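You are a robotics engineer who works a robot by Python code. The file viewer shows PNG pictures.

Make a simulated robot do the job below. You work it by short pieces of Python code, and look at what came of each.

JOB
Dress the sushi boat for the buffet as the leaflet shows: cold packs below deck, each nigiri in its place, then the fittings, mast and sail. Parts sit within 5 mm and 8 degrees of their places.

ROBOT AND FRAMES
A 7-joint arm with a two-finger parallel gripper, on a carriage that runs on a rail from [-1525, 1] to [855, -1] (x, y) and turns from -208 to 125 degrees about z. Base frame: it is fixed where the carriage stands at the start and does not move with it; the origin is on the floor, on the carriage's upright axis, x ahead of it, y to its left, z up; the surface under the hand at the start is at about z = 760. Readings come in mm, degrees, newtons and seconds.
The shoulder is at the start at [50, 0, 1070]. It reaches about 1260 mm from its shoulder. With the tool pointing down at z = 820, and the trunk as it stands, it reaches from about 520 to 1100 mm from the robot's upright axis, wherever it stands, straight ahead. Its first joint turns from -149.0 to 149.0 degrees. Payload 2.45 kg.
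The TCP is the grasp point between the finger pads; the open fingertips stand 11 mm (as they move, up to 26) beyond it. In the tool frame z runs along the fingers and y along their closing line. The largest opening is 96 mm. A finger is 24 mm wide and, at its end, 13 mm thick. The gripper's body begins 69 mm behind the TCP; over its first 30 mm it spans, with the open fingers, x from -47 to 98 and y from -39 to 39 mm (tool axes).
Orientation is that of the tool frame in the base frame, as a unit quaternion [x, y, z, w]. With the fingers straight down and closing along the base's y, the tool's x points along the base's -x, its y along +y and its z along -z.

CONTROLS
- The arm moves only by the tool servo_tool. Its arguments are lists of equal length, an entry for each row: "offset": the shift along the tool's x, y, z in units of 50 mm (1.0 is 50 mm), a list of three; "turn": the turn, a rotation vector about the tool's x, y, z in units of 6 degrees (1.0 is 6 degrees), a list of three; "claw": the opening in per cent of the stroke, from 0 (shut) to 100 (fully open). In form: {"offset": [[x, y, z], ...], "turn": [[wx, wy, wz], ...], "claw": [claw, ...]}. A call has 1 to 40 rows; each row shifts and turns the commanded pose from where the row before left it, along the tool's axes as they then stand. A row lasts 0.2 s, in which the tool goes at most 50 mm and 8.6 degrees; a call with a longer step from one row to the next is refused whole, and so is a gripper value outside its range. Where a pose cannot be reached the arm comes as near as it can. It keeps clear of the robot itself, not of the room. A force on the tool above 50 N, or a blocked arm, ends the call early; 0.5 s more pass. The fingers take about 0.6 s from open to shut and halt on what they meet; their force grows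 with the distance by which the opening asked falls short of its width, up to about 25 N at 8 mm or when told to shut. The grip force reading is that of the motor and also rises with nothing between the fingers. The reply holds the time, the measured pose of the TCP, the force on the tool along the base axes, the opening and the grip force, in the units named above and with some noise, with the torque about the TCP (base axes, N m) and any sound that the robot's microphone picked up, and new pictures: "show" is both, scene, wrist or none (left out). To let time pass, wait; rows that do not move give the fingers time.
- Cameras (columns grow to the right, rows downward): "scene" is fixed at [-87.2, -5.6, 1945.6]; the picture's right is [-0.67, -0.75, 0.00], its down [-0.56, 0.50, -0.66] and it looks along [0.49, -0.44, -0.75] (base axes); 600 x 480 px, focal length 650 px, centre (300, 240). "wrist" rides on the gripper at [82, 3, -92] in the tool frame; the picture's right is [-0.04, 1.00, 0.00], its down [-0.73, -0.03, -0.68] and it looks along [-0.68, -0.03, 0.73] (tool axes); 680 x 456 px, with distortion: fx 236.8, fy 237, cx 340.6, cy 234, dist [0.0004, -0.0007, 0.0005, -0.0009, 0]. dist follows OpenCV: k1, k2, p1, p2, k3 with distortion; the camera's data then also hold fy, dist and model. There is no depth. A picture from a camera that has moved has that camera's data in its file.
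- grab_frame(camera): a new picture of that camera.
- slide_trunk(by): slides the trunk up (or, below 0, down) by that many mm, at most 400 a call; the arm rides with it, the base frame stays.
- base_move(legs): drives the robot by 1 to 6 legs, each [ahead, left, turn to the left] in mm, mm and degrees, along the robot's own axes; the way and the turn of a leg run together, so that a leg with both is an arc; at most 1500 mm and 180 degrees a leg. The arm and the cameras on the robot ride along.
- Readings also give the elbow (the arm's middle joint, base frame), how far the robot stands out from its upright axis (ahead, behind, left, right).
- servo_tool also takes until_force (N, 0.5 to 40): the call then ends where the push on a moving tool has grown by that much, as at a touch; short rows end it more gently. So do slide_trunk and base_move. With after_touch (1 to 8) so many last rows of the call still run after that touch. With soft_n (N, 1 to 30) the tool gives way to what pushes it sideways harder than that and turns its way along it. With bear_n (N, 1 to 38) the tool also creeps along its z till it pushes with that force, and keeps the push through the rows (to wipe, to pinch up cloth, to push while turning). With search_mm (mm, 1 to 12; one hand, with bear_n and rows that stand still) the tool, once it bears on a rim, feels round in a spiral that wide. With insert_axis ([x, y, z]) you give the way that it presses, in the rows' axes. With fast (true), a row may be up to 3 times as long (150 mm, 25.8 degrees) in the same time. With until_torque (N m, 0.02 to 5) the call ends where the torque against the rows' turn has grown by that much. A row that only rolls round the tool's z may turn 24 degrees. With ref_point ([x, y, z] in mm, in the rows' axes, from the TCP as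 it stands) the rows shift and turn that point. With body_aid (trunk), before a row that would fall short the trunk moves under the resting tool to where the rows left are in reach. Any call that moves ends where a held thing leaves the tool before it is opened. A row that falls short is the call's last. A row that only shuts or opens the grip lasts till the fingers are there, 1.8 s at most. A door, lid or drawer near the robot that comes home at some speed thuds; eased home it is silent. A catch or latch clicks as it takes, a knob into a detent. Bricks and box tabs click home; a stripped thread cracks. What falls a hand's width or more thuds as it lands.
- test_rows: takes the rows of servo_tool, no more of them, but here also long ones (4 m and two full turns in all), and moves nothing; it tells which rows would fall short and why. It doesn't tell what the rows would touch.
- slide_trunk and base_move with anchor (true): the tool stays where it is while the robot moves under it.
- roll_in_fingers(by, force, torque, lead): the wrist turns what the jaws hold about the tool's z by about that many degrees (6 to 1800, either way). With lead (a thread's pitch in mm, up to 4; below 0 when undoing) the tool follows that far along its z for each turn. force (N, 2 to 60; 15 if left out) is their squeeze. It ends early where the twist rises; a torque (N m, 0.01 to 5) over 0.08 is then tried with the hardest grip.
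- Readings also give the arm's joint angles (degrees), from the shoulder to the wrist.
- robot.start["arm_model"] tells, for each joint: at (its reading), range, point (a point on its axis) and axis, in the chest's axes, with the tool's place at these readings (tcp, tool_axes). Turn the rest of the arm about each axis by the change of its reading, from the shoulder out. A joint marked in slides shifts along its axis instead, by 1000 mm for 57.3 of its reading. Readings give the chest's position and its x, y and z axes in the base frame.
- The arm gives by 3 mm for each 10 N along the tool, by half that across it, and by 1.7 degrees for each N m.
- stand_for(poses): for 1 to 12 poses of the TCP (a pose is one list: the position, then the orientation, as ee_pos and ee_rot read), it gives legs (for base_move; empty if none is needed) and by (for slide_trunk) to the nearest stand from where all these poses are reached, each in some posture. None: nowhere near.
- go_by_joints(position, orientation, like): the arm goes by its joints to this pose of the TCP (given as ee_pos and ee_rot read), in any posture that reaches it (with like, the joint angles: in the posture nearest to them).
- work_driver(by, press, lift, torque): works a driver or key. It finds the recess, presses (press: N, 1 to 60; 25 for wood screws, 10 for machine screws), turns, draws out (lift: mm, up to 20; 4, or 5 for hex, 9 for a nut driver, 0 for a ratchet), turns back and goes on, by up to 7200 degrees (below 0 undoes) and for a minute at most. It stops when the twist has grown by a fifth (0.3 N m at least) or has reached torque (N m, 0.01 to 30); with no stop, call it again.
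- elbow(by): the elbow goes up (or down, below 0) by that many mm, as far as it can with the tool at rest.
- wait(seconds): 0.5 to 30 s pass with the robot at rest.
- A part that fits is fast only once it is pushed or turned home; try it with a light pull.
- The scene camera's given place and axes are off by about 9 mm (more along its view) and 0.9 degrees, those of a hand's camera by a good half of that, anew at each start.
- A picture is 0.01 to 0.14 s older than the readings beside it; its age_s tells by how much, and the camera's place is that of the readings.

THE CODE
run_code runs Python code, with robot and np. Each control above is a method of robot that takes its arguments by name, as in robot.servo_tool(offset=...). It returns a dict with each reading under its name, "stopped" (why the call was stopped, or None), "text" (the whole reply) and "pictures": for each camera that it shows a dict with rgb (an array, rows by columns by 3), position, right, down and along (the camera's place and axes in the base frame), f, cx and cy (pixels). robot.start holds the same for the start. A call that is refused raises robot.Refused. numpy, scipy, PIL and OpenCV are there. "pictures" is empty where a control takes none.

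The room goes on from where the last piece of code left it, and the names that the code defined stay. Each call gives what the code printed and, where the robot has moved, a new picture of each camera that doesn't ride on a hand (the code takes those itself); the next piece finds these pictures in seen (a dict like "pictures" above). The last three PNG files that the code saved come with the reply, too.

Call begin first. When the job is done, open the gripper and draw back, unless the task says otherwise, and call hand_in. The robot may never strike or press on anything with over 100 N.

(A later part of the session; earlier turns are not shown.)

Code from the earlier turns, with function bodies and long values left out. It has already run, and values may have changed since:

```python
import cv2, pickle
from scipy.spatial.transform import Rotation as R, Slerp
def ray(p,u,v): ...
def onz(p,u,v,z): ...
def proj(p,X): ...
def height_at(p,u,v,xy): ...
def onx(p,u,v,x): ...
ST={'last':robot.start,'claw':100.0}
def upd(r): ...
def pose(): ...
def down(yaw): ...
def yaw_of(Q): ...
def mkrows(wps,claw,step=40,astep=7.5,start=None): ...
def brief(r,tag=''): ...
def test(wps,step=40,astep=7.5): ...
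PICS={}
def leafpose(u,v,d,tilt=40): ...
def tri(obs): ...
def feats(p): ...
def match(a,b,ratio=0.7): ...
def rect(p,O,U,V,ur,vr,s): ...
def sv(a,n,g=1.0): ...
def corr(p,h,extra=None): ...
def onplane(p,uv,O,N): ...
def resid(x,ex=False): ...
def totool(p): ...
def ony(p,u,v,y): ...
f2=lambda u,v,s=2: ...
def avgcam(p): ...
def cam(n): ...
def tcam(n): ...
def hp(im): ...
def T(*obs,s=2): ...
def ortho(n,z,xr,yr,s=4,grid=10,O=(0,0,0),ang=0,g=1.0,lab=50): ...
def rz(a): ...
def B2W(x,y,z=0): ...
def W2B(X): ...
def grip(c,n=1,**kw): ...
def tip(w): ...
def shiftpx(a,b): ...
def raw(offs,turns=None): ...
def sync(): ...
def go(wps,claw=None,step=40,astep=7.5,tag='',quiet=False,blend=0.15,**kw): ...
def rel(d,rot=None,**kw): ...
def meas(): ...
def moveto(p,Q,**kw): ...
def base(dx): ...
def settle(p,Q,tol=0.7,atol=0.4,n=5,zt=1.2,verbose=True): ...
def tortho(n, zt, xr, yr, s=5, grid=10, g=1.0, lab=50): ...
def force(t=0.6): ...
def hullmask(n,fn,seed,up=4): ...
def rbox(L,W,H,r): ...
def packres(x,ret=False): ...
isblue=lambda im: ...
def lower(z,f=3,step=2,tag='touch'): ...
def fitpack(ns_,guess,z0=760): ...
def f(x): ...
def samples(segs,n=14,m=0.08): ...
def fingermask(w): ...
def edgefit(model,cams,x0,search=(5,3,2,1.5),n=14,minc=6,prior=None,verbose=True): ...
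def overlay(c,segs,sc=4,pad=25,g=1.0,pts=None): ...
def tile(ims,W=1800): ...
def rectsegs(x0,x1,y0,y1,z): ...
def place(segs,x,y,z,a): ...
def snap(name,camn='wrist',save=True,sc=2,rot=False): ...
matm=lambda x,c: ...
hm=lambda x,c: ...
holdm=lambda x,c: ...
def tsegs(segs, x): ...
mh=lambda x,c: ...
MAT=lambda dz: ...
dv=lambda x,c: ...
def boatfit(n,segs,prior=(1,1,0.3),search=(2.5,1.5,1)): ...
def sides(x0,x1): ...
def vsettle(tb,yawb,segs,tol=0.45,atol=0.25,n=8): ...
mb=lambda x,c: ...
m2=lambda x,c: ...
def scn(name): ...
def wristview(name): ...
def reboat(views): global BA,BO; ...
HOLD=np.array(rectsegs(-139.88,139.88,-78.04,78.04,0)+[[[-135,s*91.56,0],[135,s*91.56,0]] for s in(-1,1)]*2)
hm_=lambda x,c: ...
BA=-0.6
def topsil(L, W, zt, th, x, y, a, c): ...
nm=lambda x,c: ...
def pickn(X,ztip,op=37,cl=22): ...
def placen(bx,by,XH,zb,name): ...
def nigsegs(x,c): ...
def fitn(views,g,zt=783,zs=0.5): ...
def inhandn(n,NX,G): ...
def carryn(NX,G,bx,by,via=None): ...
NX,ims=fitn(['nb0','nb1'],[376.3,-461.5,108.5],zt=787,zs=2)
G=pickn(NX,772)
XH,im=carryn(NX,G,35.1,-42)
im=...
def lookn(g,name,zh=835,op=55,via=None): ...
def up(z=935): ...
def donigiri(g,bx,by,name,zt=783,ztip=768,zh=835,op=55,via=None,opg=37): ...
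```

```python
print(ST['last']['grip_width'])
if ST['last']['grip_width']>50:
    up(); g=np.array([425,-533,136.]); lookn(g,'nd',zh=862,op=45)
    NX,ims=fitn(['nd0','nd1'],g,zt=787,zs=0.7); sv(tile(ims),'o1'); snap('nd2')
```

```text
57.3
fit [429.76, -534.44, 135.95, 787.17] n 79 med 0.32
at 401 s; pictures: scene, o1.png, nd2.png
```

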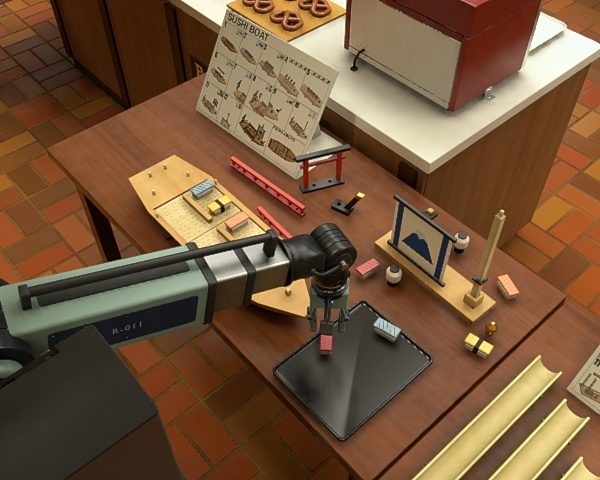

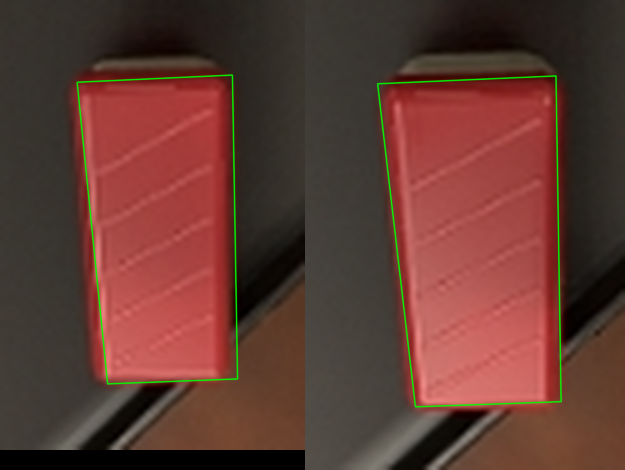

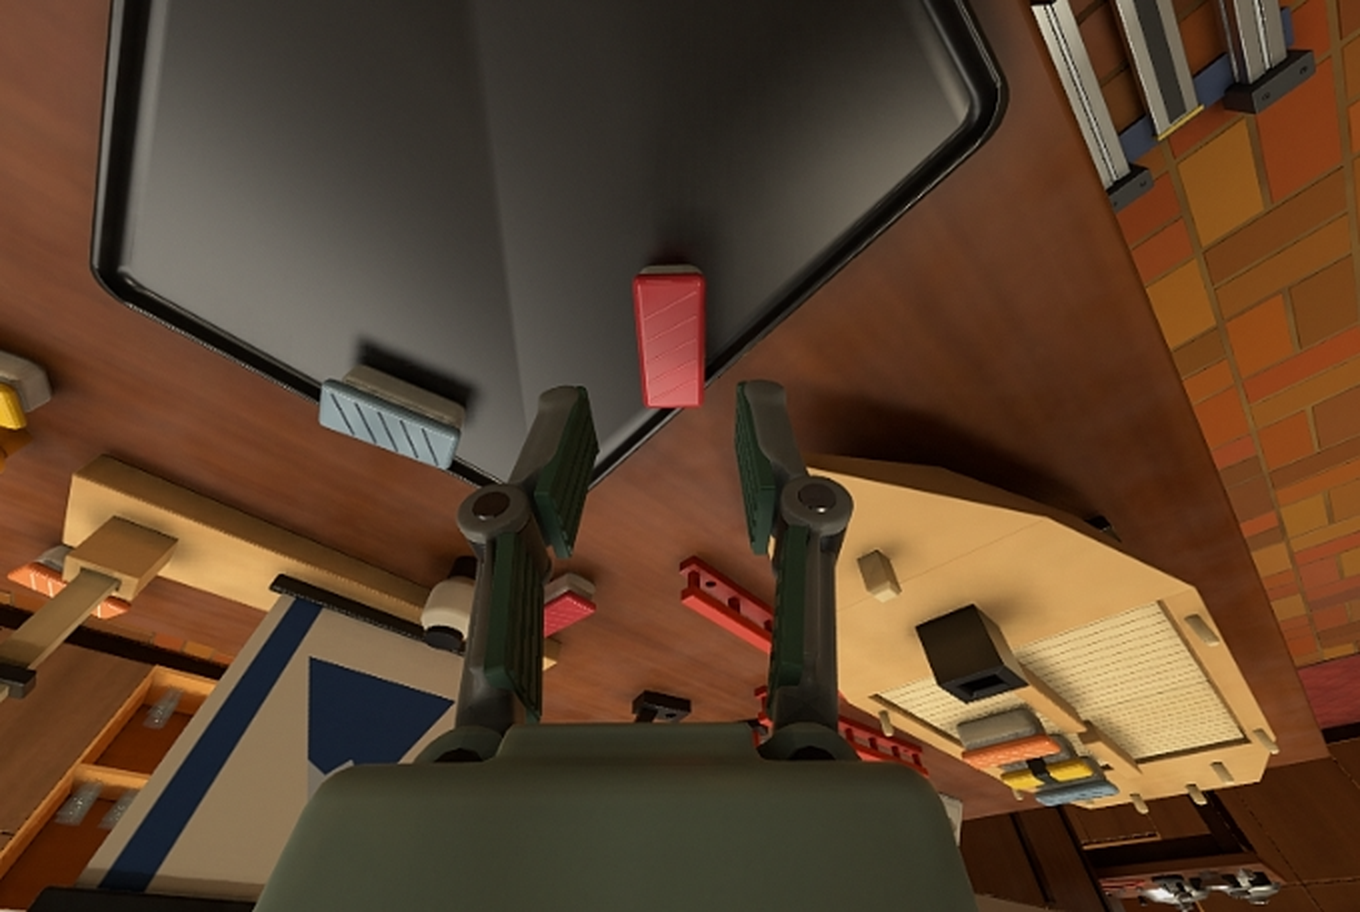

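```python
def inhandn(n,NX,G):
    d0=G[1].inv().apply(np.r_[NX[:2],NX[3]]-G[0])
    m=lambda x,c:tsegs([[[-27.5,-10,0],[-27.5,10,0]]]+[[[-25,t*12.5,0],[25,t*12.5,0]] for t in(-1,1)],x)
    c=tcam(n); c['w']=200
    X=edgefit(m,[c],[d0[0],0,0,-d0[2]],search=(3,2,1.5),n=10,prior=[5,2,2,0.1]); print('   expected',d0*[1,-1,-1])
    im=overlay(c,tsegs(rectsegs(-27.5,27.5,-12.5,12.5,0),X),5,pad=14)
    if abs(X[0]-d0[0])<3: X[0]=0.7*d0[0]+0.3*X[0]; X[1]=0; X[2]=0
    return X,im
G=pickn(NX,775.5,op=36)
if G is not None:
    XH,im=carryn(NX,G,-105.3,-42); ims=[im]
    if abs(XH[0])<4 and abs(XH[1])<2 and ST['last']['grip_width']>23:
        im=placen(-105.3,-42,XH,G[0][2]-763.7,'ndq')
        if im is not None: ims.append(im)
    sv(tile(ims),'o1')
```

```text
settled 0 [ 429.8 -534.1  829.9] err [-0.  -0.4 -0.4] [-0.17, 0.07, 0.14]
settled 2 [ 430.3 -534.8  801.4] err [-0.6  0.4  0.1] [0.15, -0.19, -0.26]
grip t 406.0 pos [ 430.8 -534.7  801.4] yaw 135.6 z [  -0.2   -0.4 -100. ] F [-0.5, -0.6, -0.9] w 25.9 gf 12.4 J [101.8, 71.5, 3.3, 3.3, -0.1, -71.3, -58.0] stop None []
fit [2.45, -0.44, 0.94, -13.65] n 30 med 0.42
   expected [  0.8   0.8 -13.6]
settled 0 [ 703.5 -576.4  867.5] err [-0.   0.1  0.2] [-0.08, 0.08, -0.11]
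touch t 416.0 pos [ 704.2 -576.3  862.8] yaw 89.5 z [   0.3   -0.  -100. ] F [-0.3, 0.6, -0.2] w 25.6 gf 12.0 J [74.4, 78.5, 4.2, 4.2, 0.1, -78.6, 15.4] stop stopped in row 7: the force on the tool changed by as much as was asked; the commanded pose now lies on the row's line, as far along as the tool got []
  lower -> [ 703.7 -576.1  863. ] F [0.2 0.3 0.4] stopped
   expected z 862.7
fit [703.4, -574.04, 89.42, 848.6] n 40 med 0.24
   placed at [-105.4  -40.9] 0.0
at 421 s; pictures: scene, o1.png
```

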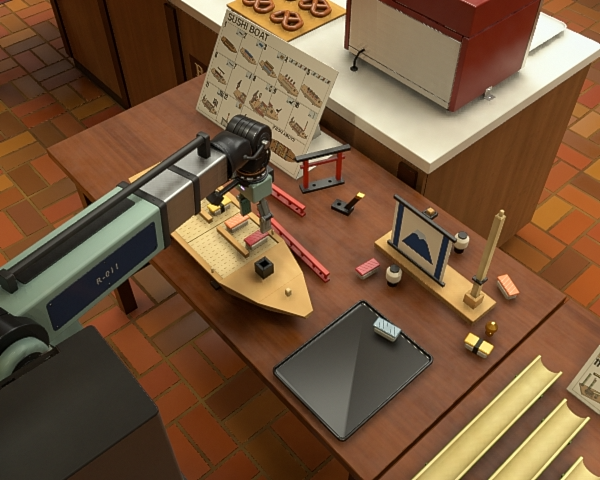

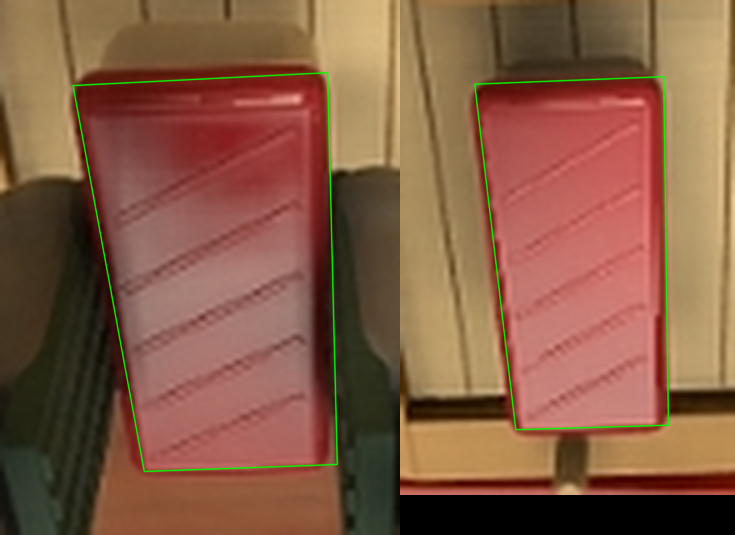

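```python
def pickn(X,ztip,op=37,cl=22,dx=0,dy=0,Q=None):
    Q=down(X[2]) if Q is None else Q; z=ztip+26; P=np.r_[X[:2],0]+rz(X[2]).apply([dx,dy,0])
    go([([P[0],P[1],z+28],Q)],claw=op,step=15,quiet=True); settle([P[0],P[1],z+28],Q,n=3,tol=0.8,zt=2,atol=1)
    r=go([([P[0],P[1],z],Q)],step=4,until_force=2.5,quiet=True)
    if r['stopped']: return None
    settle([P[0],P[1],z],Q,n=2,tol=1.2,zt=1.5,atol=1)
    r=grip(cl,2); brief(r,'grip'); G=meas()
    rel([0,0,25],step=8,quiet=True); return G
up(); g=np.array([506,-739,86.]); lookn(g,'ne',zh=862,op=45)
NX,ims=fitn(['ne0','ne1'],g,zt=783,zs=0.7); sv(tile(ims+[ortho('ne1',800,(420,540),(-800,-690),s=5)]),'o1'); snap('ne2')
```

```text
fit [508.77, -742.11, 84.1, 781.48] n 77 med 0.2
at 426 s; pictures: scene, o1.png, ne2.png
```

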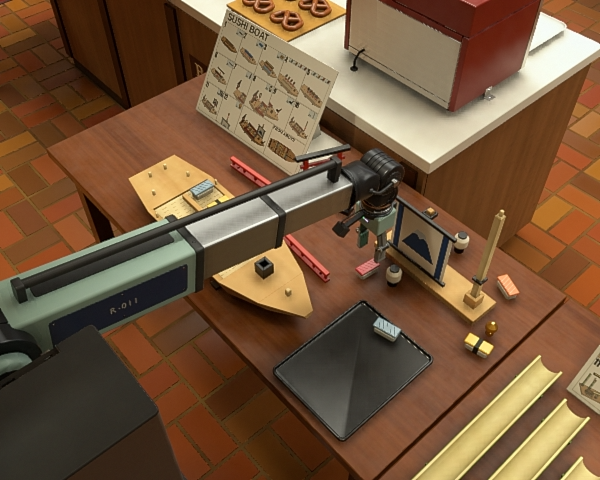

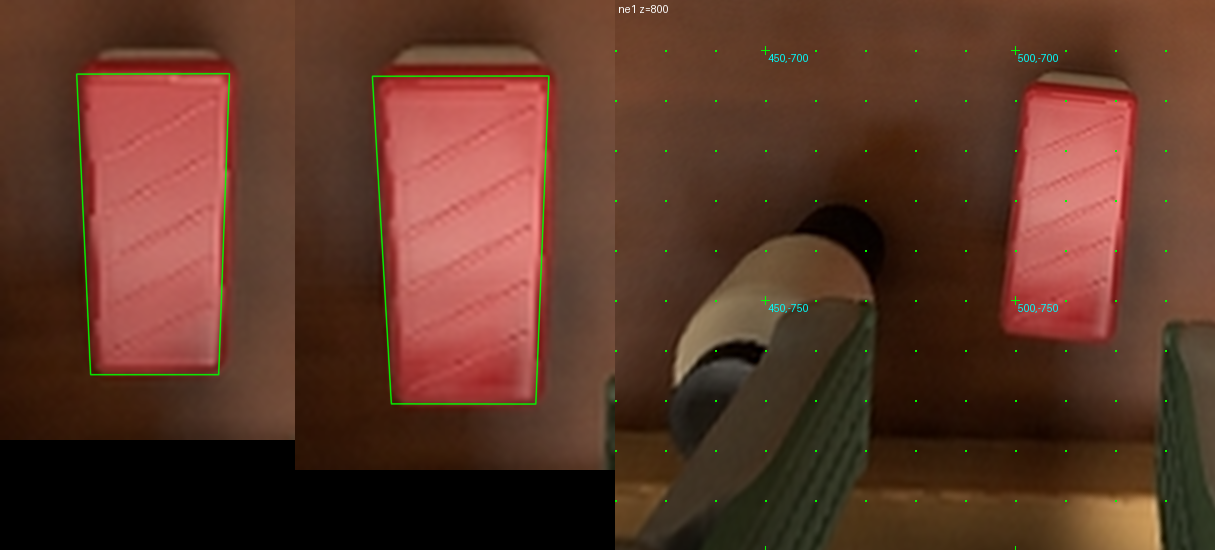

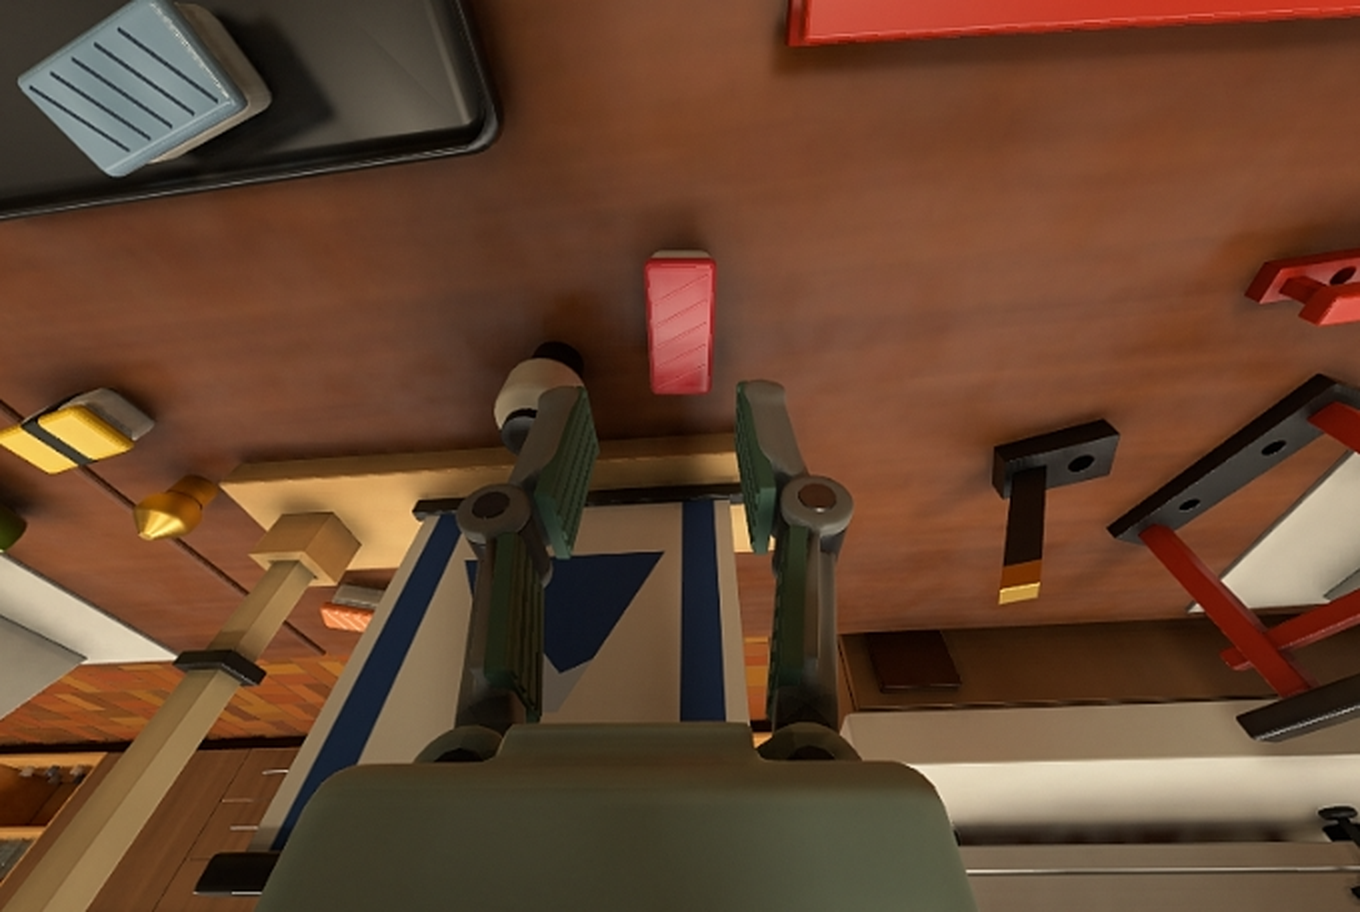

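```python
NX=np.array([509.3,-741.2,84.5,783.])
G=pickn(NX,769,op=36,dx=2.5,dy=-1)
if G is not None:
    XH,im=carryn(NX,G,105.3,42,via=[([700,-600,935],down(88))]); ims=[im]
    if abs(XH[0])<5 and abs(XH[1])<2 and ST['last']['grip_width']>23:
        im=placen(105.3,42,XH,G[0][2]-760,'neq')
        if im is not None: ims.append(im)
    sv(tile(ims),'o1')
```

```text
settled 0 [ 510.6 -739.2  823.8] err [-0.1  0.4 -0.8] [-0.11, -0.14, -0.12]
settled 1 [ 511.6 -739.   794.9] err [-1.   0.2  0.1] [-0.11, -0.1, -0.21]
grip t 431.1 pos [ 511.3 -739.5  795.7] yaw 84.2 z [  -0.4    0.2 -100. ] F [-0.6, -0.7, 0.5] w 25.6 gf 12.0 J [92.2, 75.6, 8.7, 8.7, -0.1, -75.7, 3.0] stop None []
fit [-4.37, -0.46, 0.0, -11.99] n 30 med 0.53
   expected [ -2.1   1.7 -12. ]
settled 3 [ 915.1 -490.3  866.9] err [-0.2 -0.2 -1.3] [0.06, -0.05, 0.1]
touch t 444.2 pos [ 916.1 -490.6  861.4] yaw 89.4 z [  -0.1   -0.1 -100. ] F [0.0, -0.7, 0.5] w 25.6 gf 12.0 J [52.4, 78.6, 4.7, 4.7, -0.1, -78.6, 37.6] stop stopped in row 8: the force on the tool changed by as much as was asked; the commanded pose now lies on the row's line, as far along as the tool got []
  lower -> [ 916.3 -489.9  861.2] F [-0.3  0.   0.6] stopped
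   expected z 860.6
fit [914.45, -492.11, 90.05, 848.59] n 40 med 0.33
   placed at [104.8  43.2] 0.7
at 449 s; pictures: scene, o1.png
```

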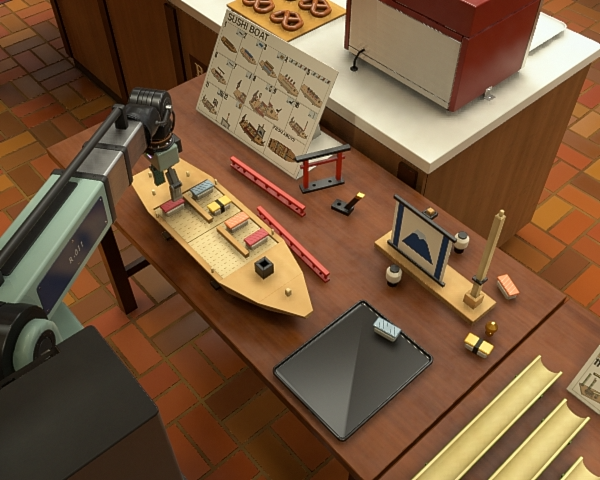

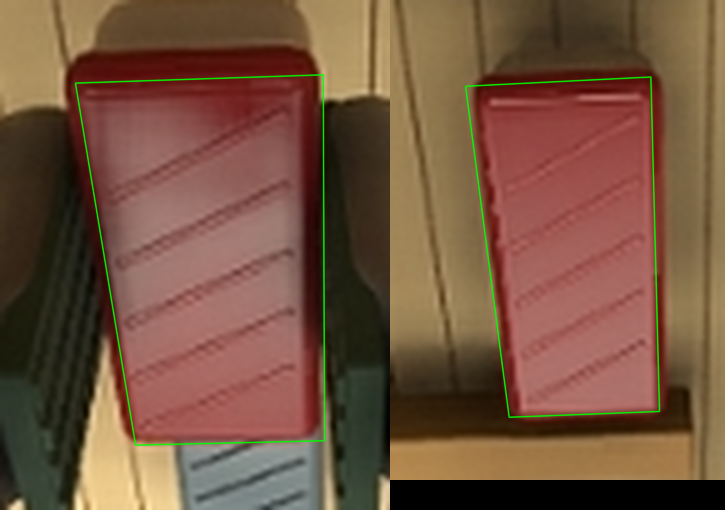

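```python
donigiri(np.array([365,-647,13.]),-105.3,42,'nf',zt=787,ztip=775.5,zh=845,op=50,via=[([560,-580,935],down(50))],opg=36)
```

```text
fit [365.07, -651.27, 12.53, 788.06] n 79 med 0.3
settled 0 [ 365.5 -650.9  830.8] err [-0.4 -0.4 -1.3] [-0.06, 0.25, -0.13]
settled 0 [ 364.8 -651.9  801.1] err [0.3 0.6 0.4] [-0.09, 0.21, -0.13]
grip t 460.3 pos [ 365.2 -651.6  801.5] yaw 12.6 z [   0.4    0.  -100. ] F [0.0, 0.2, 1.1] w 25.7 gf 12.3 J [105.2, 74.9, 6.9, 6.9, 0.2, -75.0, 61.4] stop None []
fit [0.46, 0.24, -0.14, -13.28] n 29 med 0.27
   expected [  0.2   0.6 -13.3]
settled 1 [ 703.8 -491.4  867.5] err [ 0.5 -0.   0.1] [0.38, -0.13, -0.25]
touch t 471.1 pos [ 705.5 -490.9  863.5] yaw 89.6 z [  -0.3   -0.6 -100. ] F [0.1, -1.6, 0.8] w 25.7 gf 12.4 J [71.7, 76.8, 1.9, 1.9, -0.2, -76.4, 18.0] stop stopped in row 6: the force on the tool changed by as much as was asked; the commanded pose now lies on the row's line, as far along as the tool got []
  lower -> [ 704.9 -491.3  863.5] F [ 0.2 -0.1 -0. ] stopped
   expected z 862.6
fit [703.78, -491.93, 89.43, 848.6] n 40 med 0.09
   placed at [-105.9   41.2] 0.0
at 476 s; pictures: scene, o1.png
```

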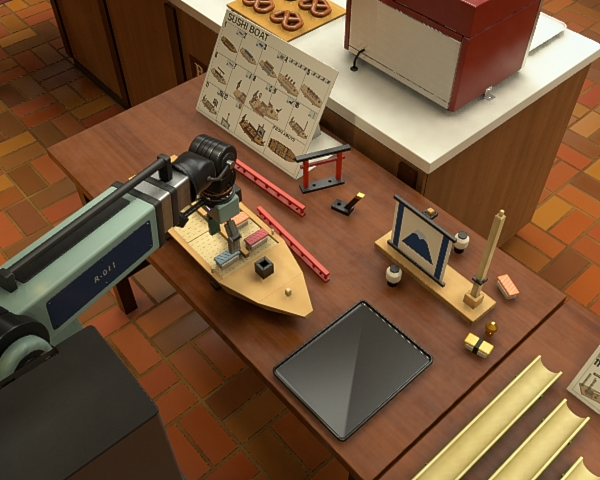

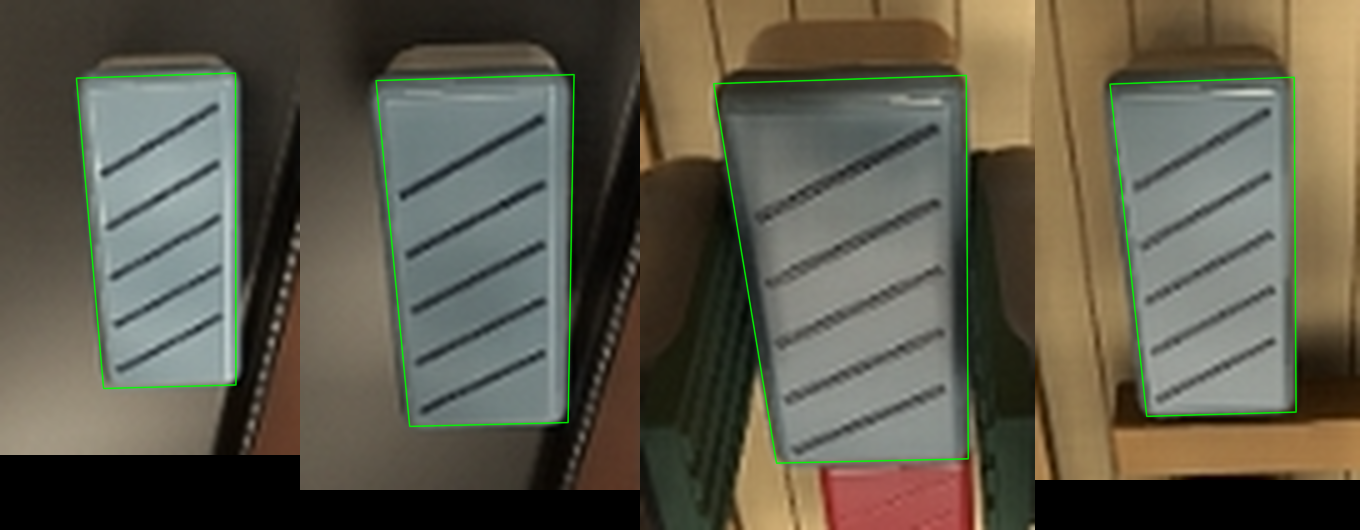

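```python
up(); g=np.array([211,-764,13.]); lookn(g,'ng',zh=862,op=45,via=[([400,-600,935],down(40)),([230,-700,935],down(13))])
NX,ims=fitn(['ng0','ng1'],g,zt=783,zs=0.5); sv(tile(ims+[ortho('ng0',788,(160,280),(-850,-730),s=5)]),'o1'); snap('ng2')
```

```text
fit [211.3, -765.07, 11.26, 783.53] n 80 med 0.21
at 483 s; pictures: scene, o1.png, ng2.png
```

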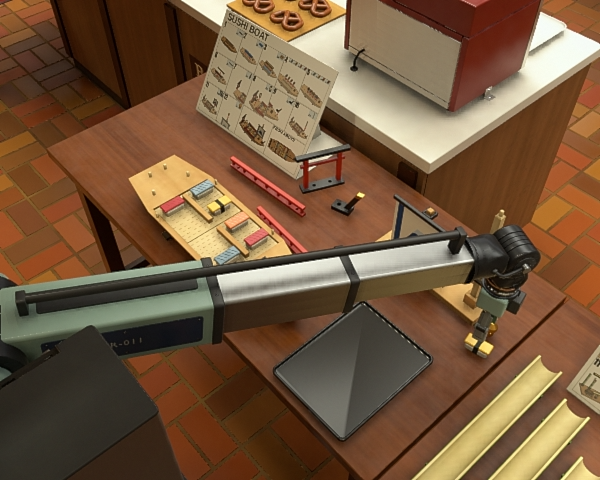

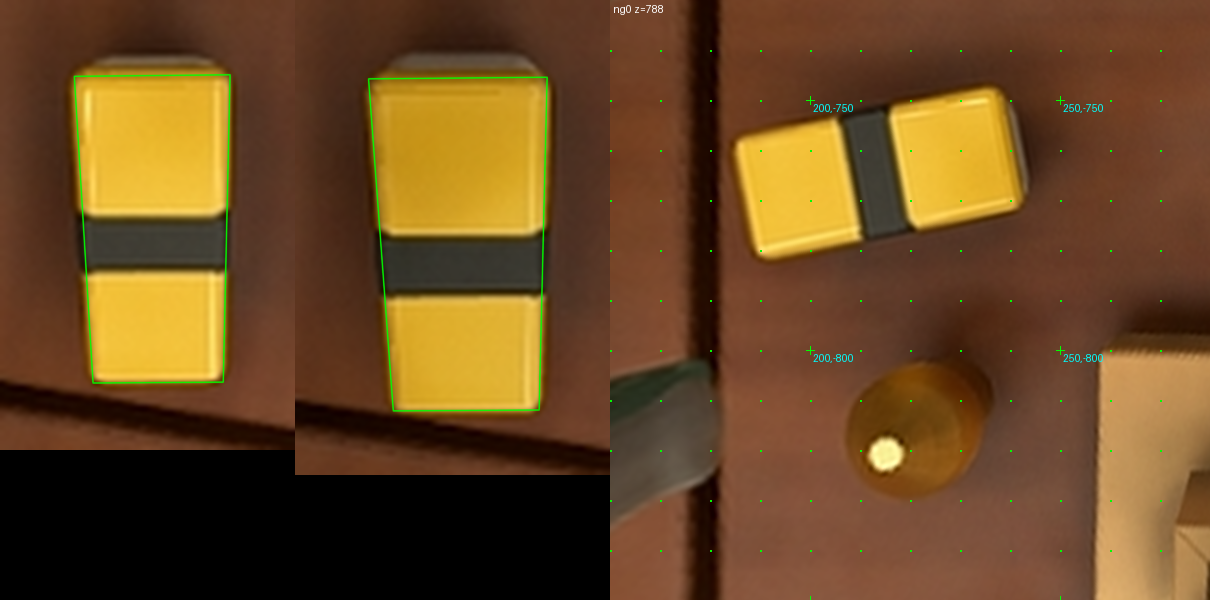

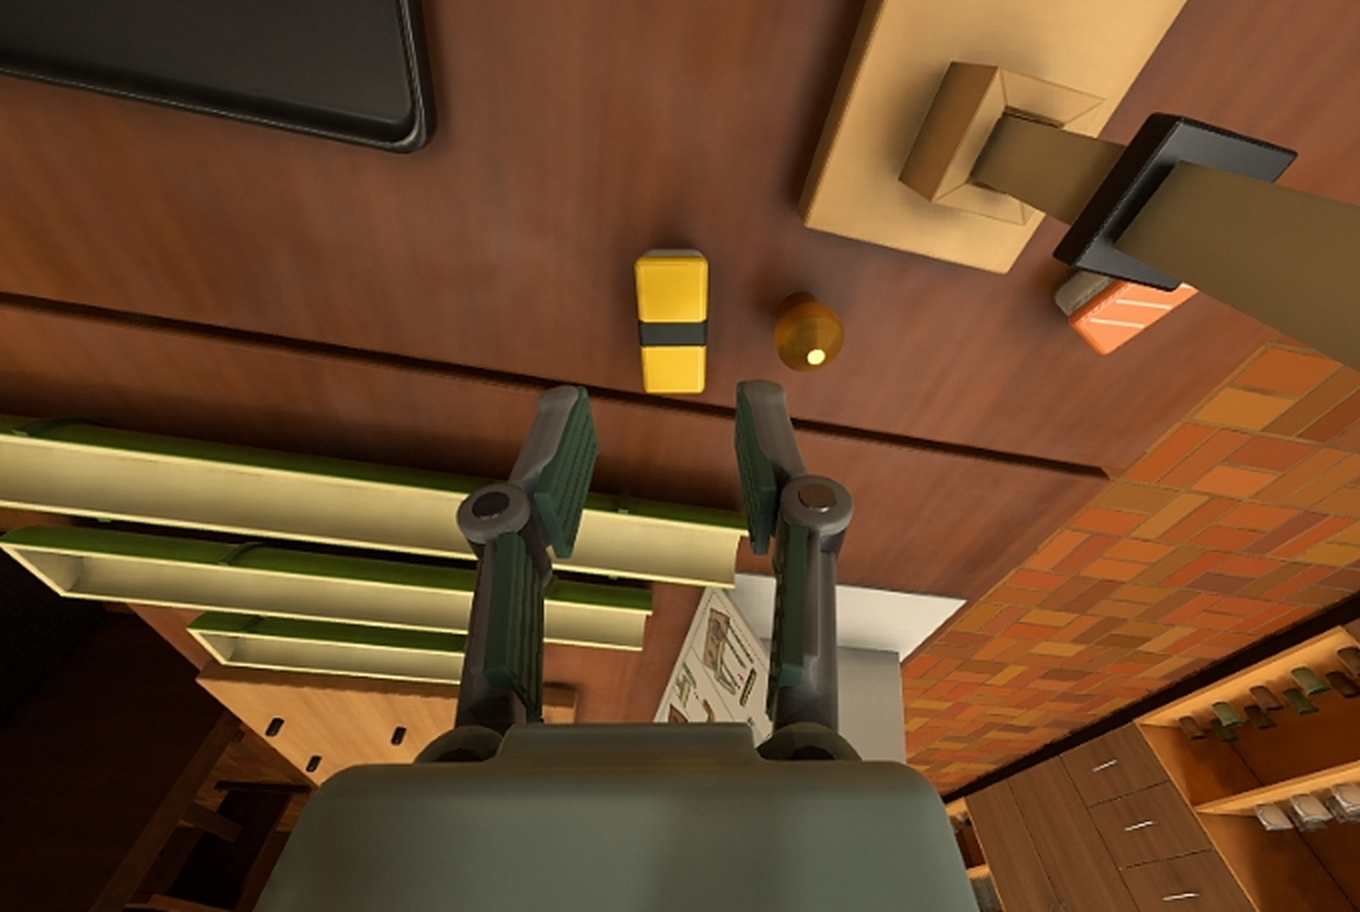

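```python
G=pickn(NX,772,op=35,dy=1)
if G is not None:
    XH,im=carryn(NX,G,-35.1,42,via=[([240,-690,935],down(13)),([450,-590,935],down(40))]); ims=[im]
    if abs(XH[0])<5 and abs(XH[1])<2 and ST['last']['grip_width']>23:
        im=placen(-35.1,42,XH,G[0][2]-760,'ngq')
        if im is not None: ims.append(im)
    sv(tile(ims),'o1')
```

```text
settled 0 [ 211.3 -763.8  826.9] err [-0.2 -0.3 -0.9] [-0.03, 0.16, -0.04]
settled 0 [ 211.4 -764.7  797.7] err [-0.3  0.6  0.3] [0.0, 0.14, -0.08]
grip t 486.9 pos [ 211.4 -764.3  797.6] yaw 11.4 z [   0.2    0.  -100. ] F [-0.4, 0.6, -0.8] w 26.2 gf 11.9 J [113.2, 77.5, 11.3, 11.3, 0.1, -77.5, 54.7] stop None []
fit [0.58, 0.18, 0.1, -14.13] n 30 med 0.19
   expected [ -0.2  -0.3 -14.1]
settled 4 [ 775.4 -492.2  868.4] err [-0.9  0.3 -0.2] [0.02, -0.16, -0.15]
touch t 502.0 pos [ 774.4 -492.   864.8] yaw 89.5 z [  -0.3    0.  -100. ] F [-0.5, -0.5, -0.1] w 26.2 gf 11.6 J [64.6, 77.5, 2.7, 2.7, -0.2, -77.4, 25.2] stop stopped in row 9: the force on the tool changed by as much as was asked; the commanded pose now lies on the row's line, as far along as the tool got []
  lower -> [ 775.3 -492.6  864.3] F [0.2 0.1 0.5] stopped
   expected z 863.3
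fit [774.63, -492.72, 89.22, 848.6] n 40 med 0.1
   placed at [-35.   41.1] -0.2
at 507 s; pictures: scene, o1.png
```

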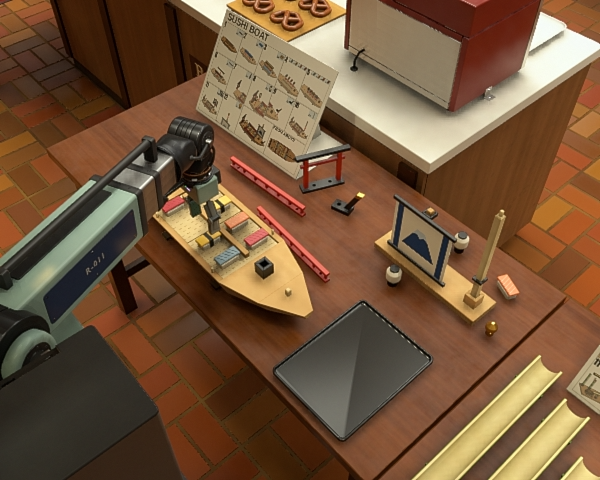

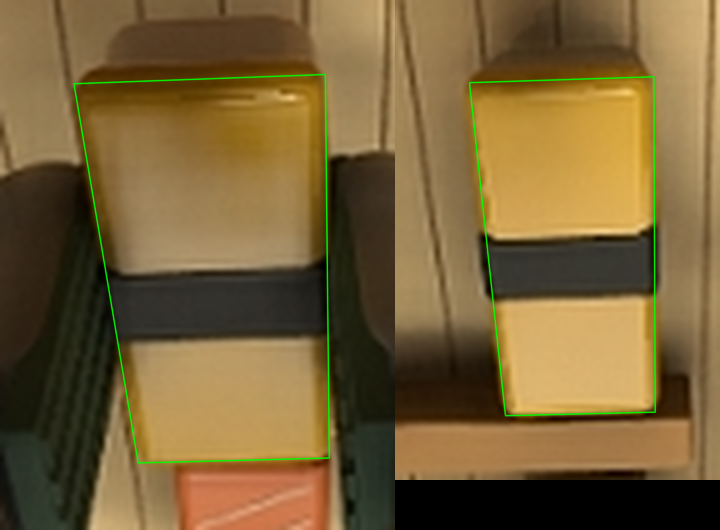

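```python
print('noodle leaflet',T(('s3',183,425),('s1',135,597)),T(('s3',307,42),('s1',235,270)))
def line(a,b,n=30): return np.linspace(a,b,n)
OB={'mast':(line([289,-844,770],[289,-844,1063],60),11.),
    'sail':(np.concatenate([line([357,-828,z],[533,-831,z],25) for z in np.linspace(780,936,14)]),5.),
    'post':(line([444.6,-847,780],[444.6,-847,941]),18.),
    'finial':(line([220,-816,765],[220,-816,797],5),13.),
    'lanN':(line([450,-761,770],[450,-761,802],5),17.),'lanF':(line([412,-953,770],[412,-953,802],5),17.),
    'gate':(np.concatenate([line([823,-802,z],[770,-937,z],15) for z in np.linspace(770,866,6)]),8.),
    'noodle':(line([45,-830,760],[45,-975,1030]),5.)}
def boxd(P,lo,hi): return np.linalg.norm(np.maximum(0,np.maximum(np.array(lo)-P,P-np.array(hi))),axis=1)
def segd(P,a,b):
    t=np.clip((P-a)@(b-a)/((b-a)@(b-a)),0,1); return np.linalg.norm(P-a-t[:,None]*(b-a),axis=1)
def clear(p,Q,w=40,sh=None,skip=()):
    sh=np.array(ST['last']['chest position'])+[50,0,0] if sh is None else np.array(sh,float)
    p=np.array(p,float); W=p-Q.apply([0,0,216.6]); u=(sh-W)/np.linalg.norm(sh-W); out={}
    for k,(P,r) in OB.items():
        if k in skip: continue
        L=Q.inv().apply(P-p); A=L*[1,1,1]; A[:,1]=abs(A[:,1]); t=tip(w)
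        d={'fing':np.minimum(boxd(A,[-12,w/2,t-35],[12,w/2+15,t]),boxd(A,[-14,min(w/2,15),-69],[14,w/2+22,t-35])),'body':boxd(L,[-47,-39,-135],[40,39,-69]),'cam':boxd(L,[30,-8,-135],[106,24,-75]),
           'neck':segd(P,p-Q.apply([0,0,135]),W)-40,'wrist':np.linalg.norm(P-W,axis=1)-57,'fore':segd(P,W,W+110*u)-48,'arm':segd(P,W+110*u,sh)-60}
        kk=min(d,key=lambda a:d[a].min()); out[k]=(kk,round(float(d[kk].min()-r)))
    return out
def clearpath(wps,w=40,sh=None,skip=(),start=None):
    p,Q=start or ST['cmd']; best={}
    for p1,Q1 in wps:
        Q1=Q if Q1 is None else Q1; rv=(Q.inv()*Q1).as_rotvec(); p1=np.array(p1,float)
        for t in np.linspace(0,1,25):
            for k,v in clear(p+(p1-p)*t,Q*R.from_rotvec(rv*t),w,sh,skip).items():
                if k not in best or v[1]<best[k][1]: best[k]=v
        p,Q=p1,Q1
    return {k:v for k,v in best.items() if v[1]<80}
def tilt(yaw,t): return down(yaw)*R.from_rotvec([0,-np.radians(t),0])
Qs=tilt(155,20)
path=[([195,-700,930],Qs),([195,-915,900],Qs),([257,-933,870],Qs),([257,-933,797],Qs)]
print(clearpath(path,45,sh=[150,0,1200],start=([195,-600,960],Qs)))
up(960); go([([600,-600,960],down(120))],quiet=True)
base(-400)
print(test([([195,-600,960],Qs)]+path))
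```

```text
noodle leaflet (array([  36. , -971.9, 1026.4]), [3.62, 2.6]) (array([  35.7, -823.7,  770.6]), [2.95, 2.14])
{'mast': ('fing', 39), 'finial': ('body', 63), 'noodle': ('cam', 53)}
base [99.5, 1.0, -0.9] t 512.0 pos [ 197.  -599.5  958.7] yaw 119.6 z [  -0.2    0.1 -100. ] F [1.0, 0.6, -0.9] w 57.9 gf 0.1 J [84.5, 87.6, 4.0, 4.0, -0.1, -87.6, -25.0] stop None []
every row is in reach
at 512 s; pictures: scene
```

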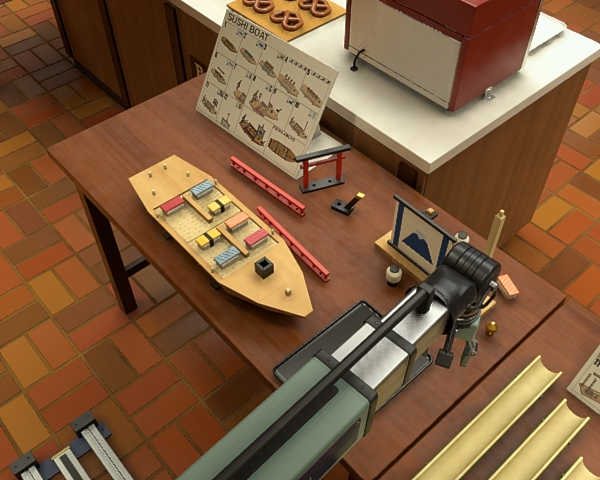

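```python
go([([195,-600,960],Qs),([195,-700,930],Qs)],claw=45,quiet=True)
go([([195,-915,900],Qs)],step=20); snap('nh0',save=False)
go([([245,-928,855],Qs)],step=12,until_force=4); snap('nh1')
g=np.array([265,-937,155.])
NX,ims=fitn(['nh0','nh1'],g,zt=783,zs=0.5); sv(tile(ims),'o1')
```

```text
t 517.1 pos [ 193.4 -913.9  900.2] yaw 155.3 z [ 30.9 -14.4 -94. ] F [-0.1, 0.0, -0.1] w 42.8 gf 0.1 J [90.5, 83.8, 12.3, 12.3, 18.7, -76.3, -69.8] stop None []
 t 520.4 pos [ 245.7 -930.1  854.9] yaw 155.3 z [ 30.9 -14.6 -94. ] F [0.5, 0.2, -0.5] w 42.8 gf 0.1 J [87.2, 81.0, 12.9, 12.9, 18.5, -72.6, -67.6] stop None []
fit [264.9, -938.0, 155.32, 783.03] n 80 med 0.15
at 520 s; pictures: scene, nh1.png, o1.png
```

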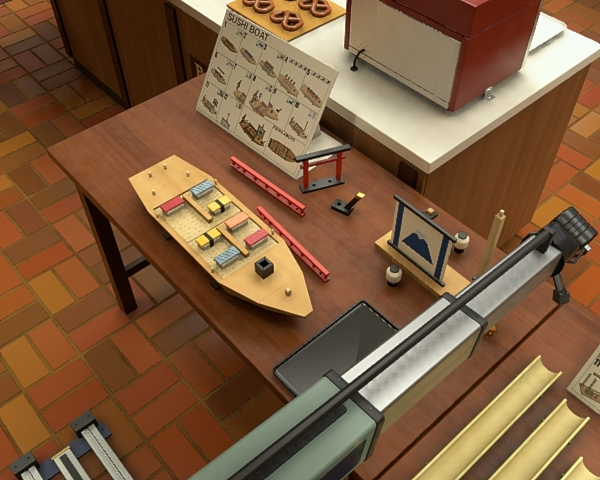

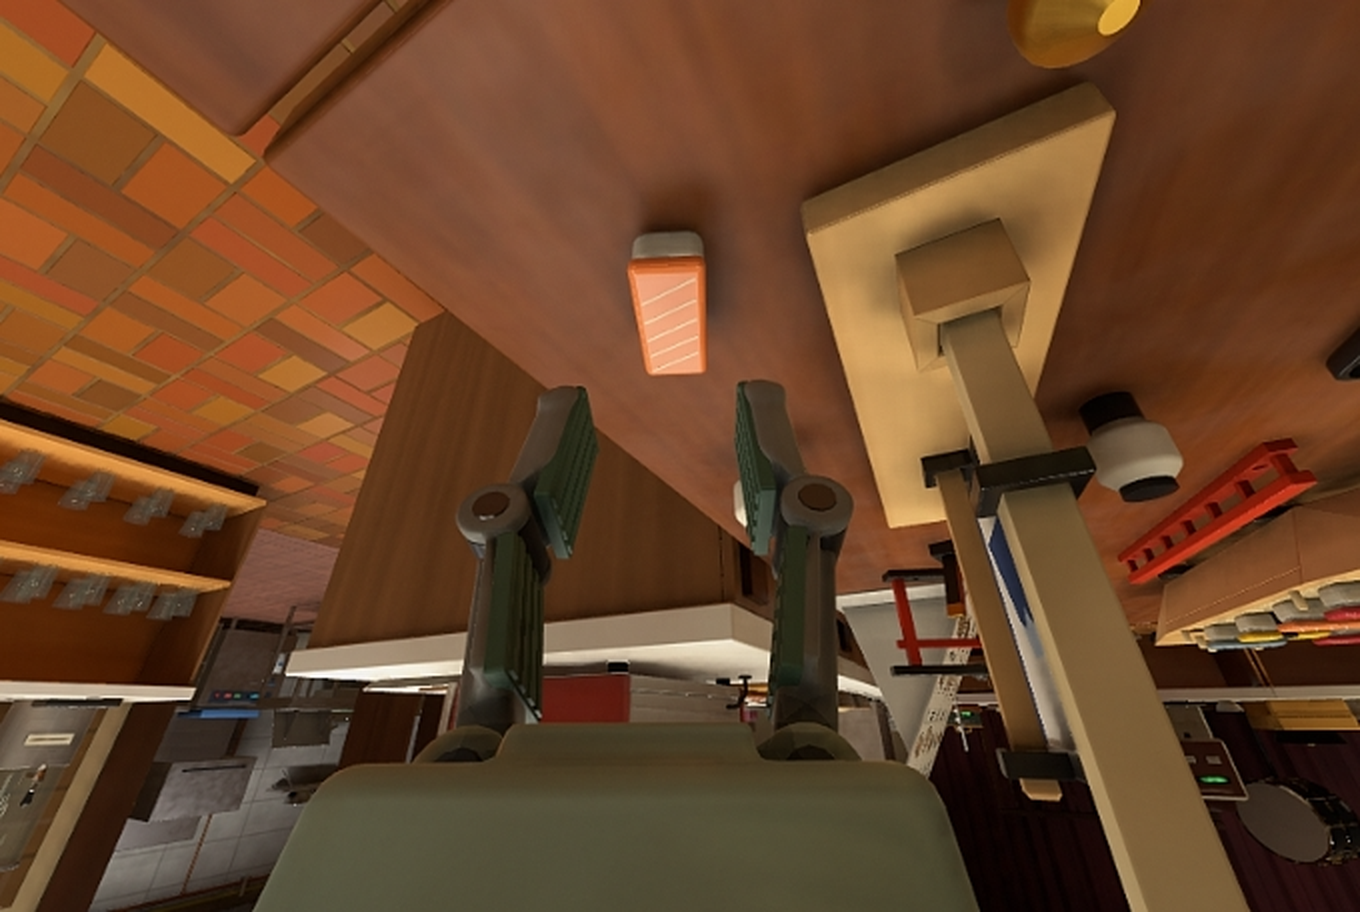

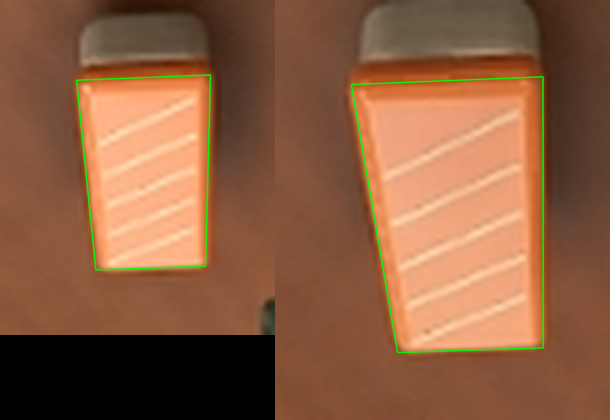

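```python
Qs=tilt(NX[2],20)
G=pickn(NX,768.5,op=37,dx=5.2,Q=Qs)
if G is not None:
    snap('nh2',save=False)
    go([([245,-928,860],Qs)],step=12,quiet=True); go([([195,-915,905],Qs),([195,-700,940],Qs),([250,-600,960],tilt(110,20))],step=20)
    snap('nh3',save=False)
    Rn=G[1].inv()*rz(NX[2]); tn=G[1].inv().apply(np.r_[NX[:2],NX[3]]-G[0])
    sg=np.array(rectsegs(-27.5,27.5,-12.5,12.5,0)); sg=(Rn.apply(sg.reshape(-1,3))+tn).reshape(sg.shape)
    sv(tile([overlay(tcam(n),sg,5,pad=20) for n in ['nh2','nh3']]),'o1')
```

```text
settled 1 [ 260.5 -935.2  822.2] err [-0.3 -0.7  0.3] [0.17, -0.1, 0.15]
settled 0 [ 259.5 -936.   794.2] err [0.6 0.2 0.3] [0.14, -0.12, 0.14]
grip t 524.9 pos [ 259.4 -935.5  795.1] yaw 155.3 z [ 30.9 -14.6 -94. ] F [0.0, -0.3, 0.8] w 25.8 gf 12.5 J [86.3, 77.4, 13.4, 13.4, 18.8, -68.9, -67.9] stop None []
 t 532.7 pos [ 250.6 -598.4  961.1] yaw 109.8 z [ 11.8 -31.9 -94. ] F [-0.1, 0.2, -0.3] w 25.8 gf 12.5 J [80.9, 86.2, 2.1, 2.1, 4.4, -66.8, -12.8] stop None []
at 533 s; pictures: scene, o1.png
```

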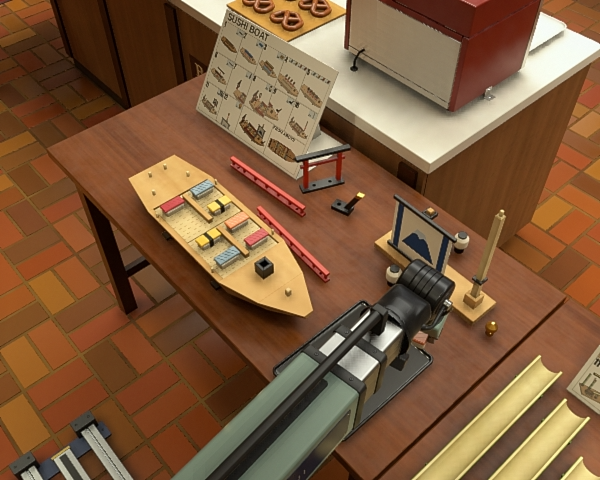

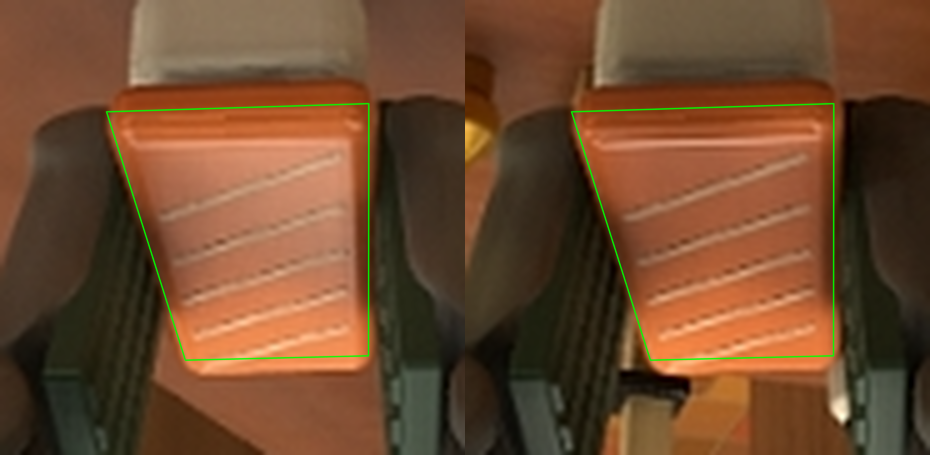

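```python
base(380)
Qp=tilt(BA+90,20); off=rz(-NX[2]).apply(np.r_[NX[:2],0]-G[0]); print(off); off=np.array([off[0]-0.7,0,0])
p=B2W(35.1,42,0)-rz(BA+90).apply(off); z=825.6+G[0][2]-760
print(test([([p[0],p[1],940],Qp),([p[0],p[1],z],Qp)]))
go([([p[0],p[1],940],Qp)],step=25,quiet=True); snap('_v',save=False); print(boatfit('_v',HOLD))
go([([p[0],p[1],z+35],Qp)],step=15,quiet=True); settle([p[0],p[1],z+35],Qp,n=2,tol=1)
go([([p[0],p[1],z+6],Qp)],step=6,quiet=True,until_force=3); settle([p[0],p[1],z+5],Qp,n=4,tol=0.7,atol=0.8,zt=1.5)
r=lower(z-4,f=2,step=1); print('   expected z',round(z,1)); snap('nh4')
```

```text
base [473.4, -2.2, -1.0] t 535.2 pos [ 626.1 -599.4  961.3] yaw 110.0 z [ 11.8 -31.9 -94. ] F [0.4, -0.5, -0.6] w 25.8 gf 12.4 J [80.9, 86.2, 2.1, 2.1, 4.5, -66.8, -12.9] stop None []
[  -5.8    0.7 -795.5]
every row is in reach
(array([ 34. ,  47.9, 109.6]), np.float64(90.3657674688418), array([1.1, 1.2, 0.1]))
settled 1 [ 845.3 -485.6  895.3] err [-0.5 -0.5  0.9] [0.02, -0.19, 0.19]
settled 0 [ 845.1 -486.2  867. ] err [-0.3  0.1 -0.9] [0.09, -0.22, 0.23]
touch t 543.7 pos [ 845.4 -485.4  859.9] yaw 89.2 z [ -0.8 -34.3 -93.9] F [0.4, -0.4, 0.4] w 25.8 gf 12.2 J [51.0, 75.3, 2.3, 2.3, -14.5, -60.4, 44.5] stop stopped in row 9: the force on the tool changed by as much as was asked; the commanded pose now lies on the row's line, as far along as the tool got []
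  lower -> [ 845.7 -485.   860.2] F [-0.1  0.1  0.5] stopped
   expected z 861.1
at 544 s; pictures: scene, nh4.png
```

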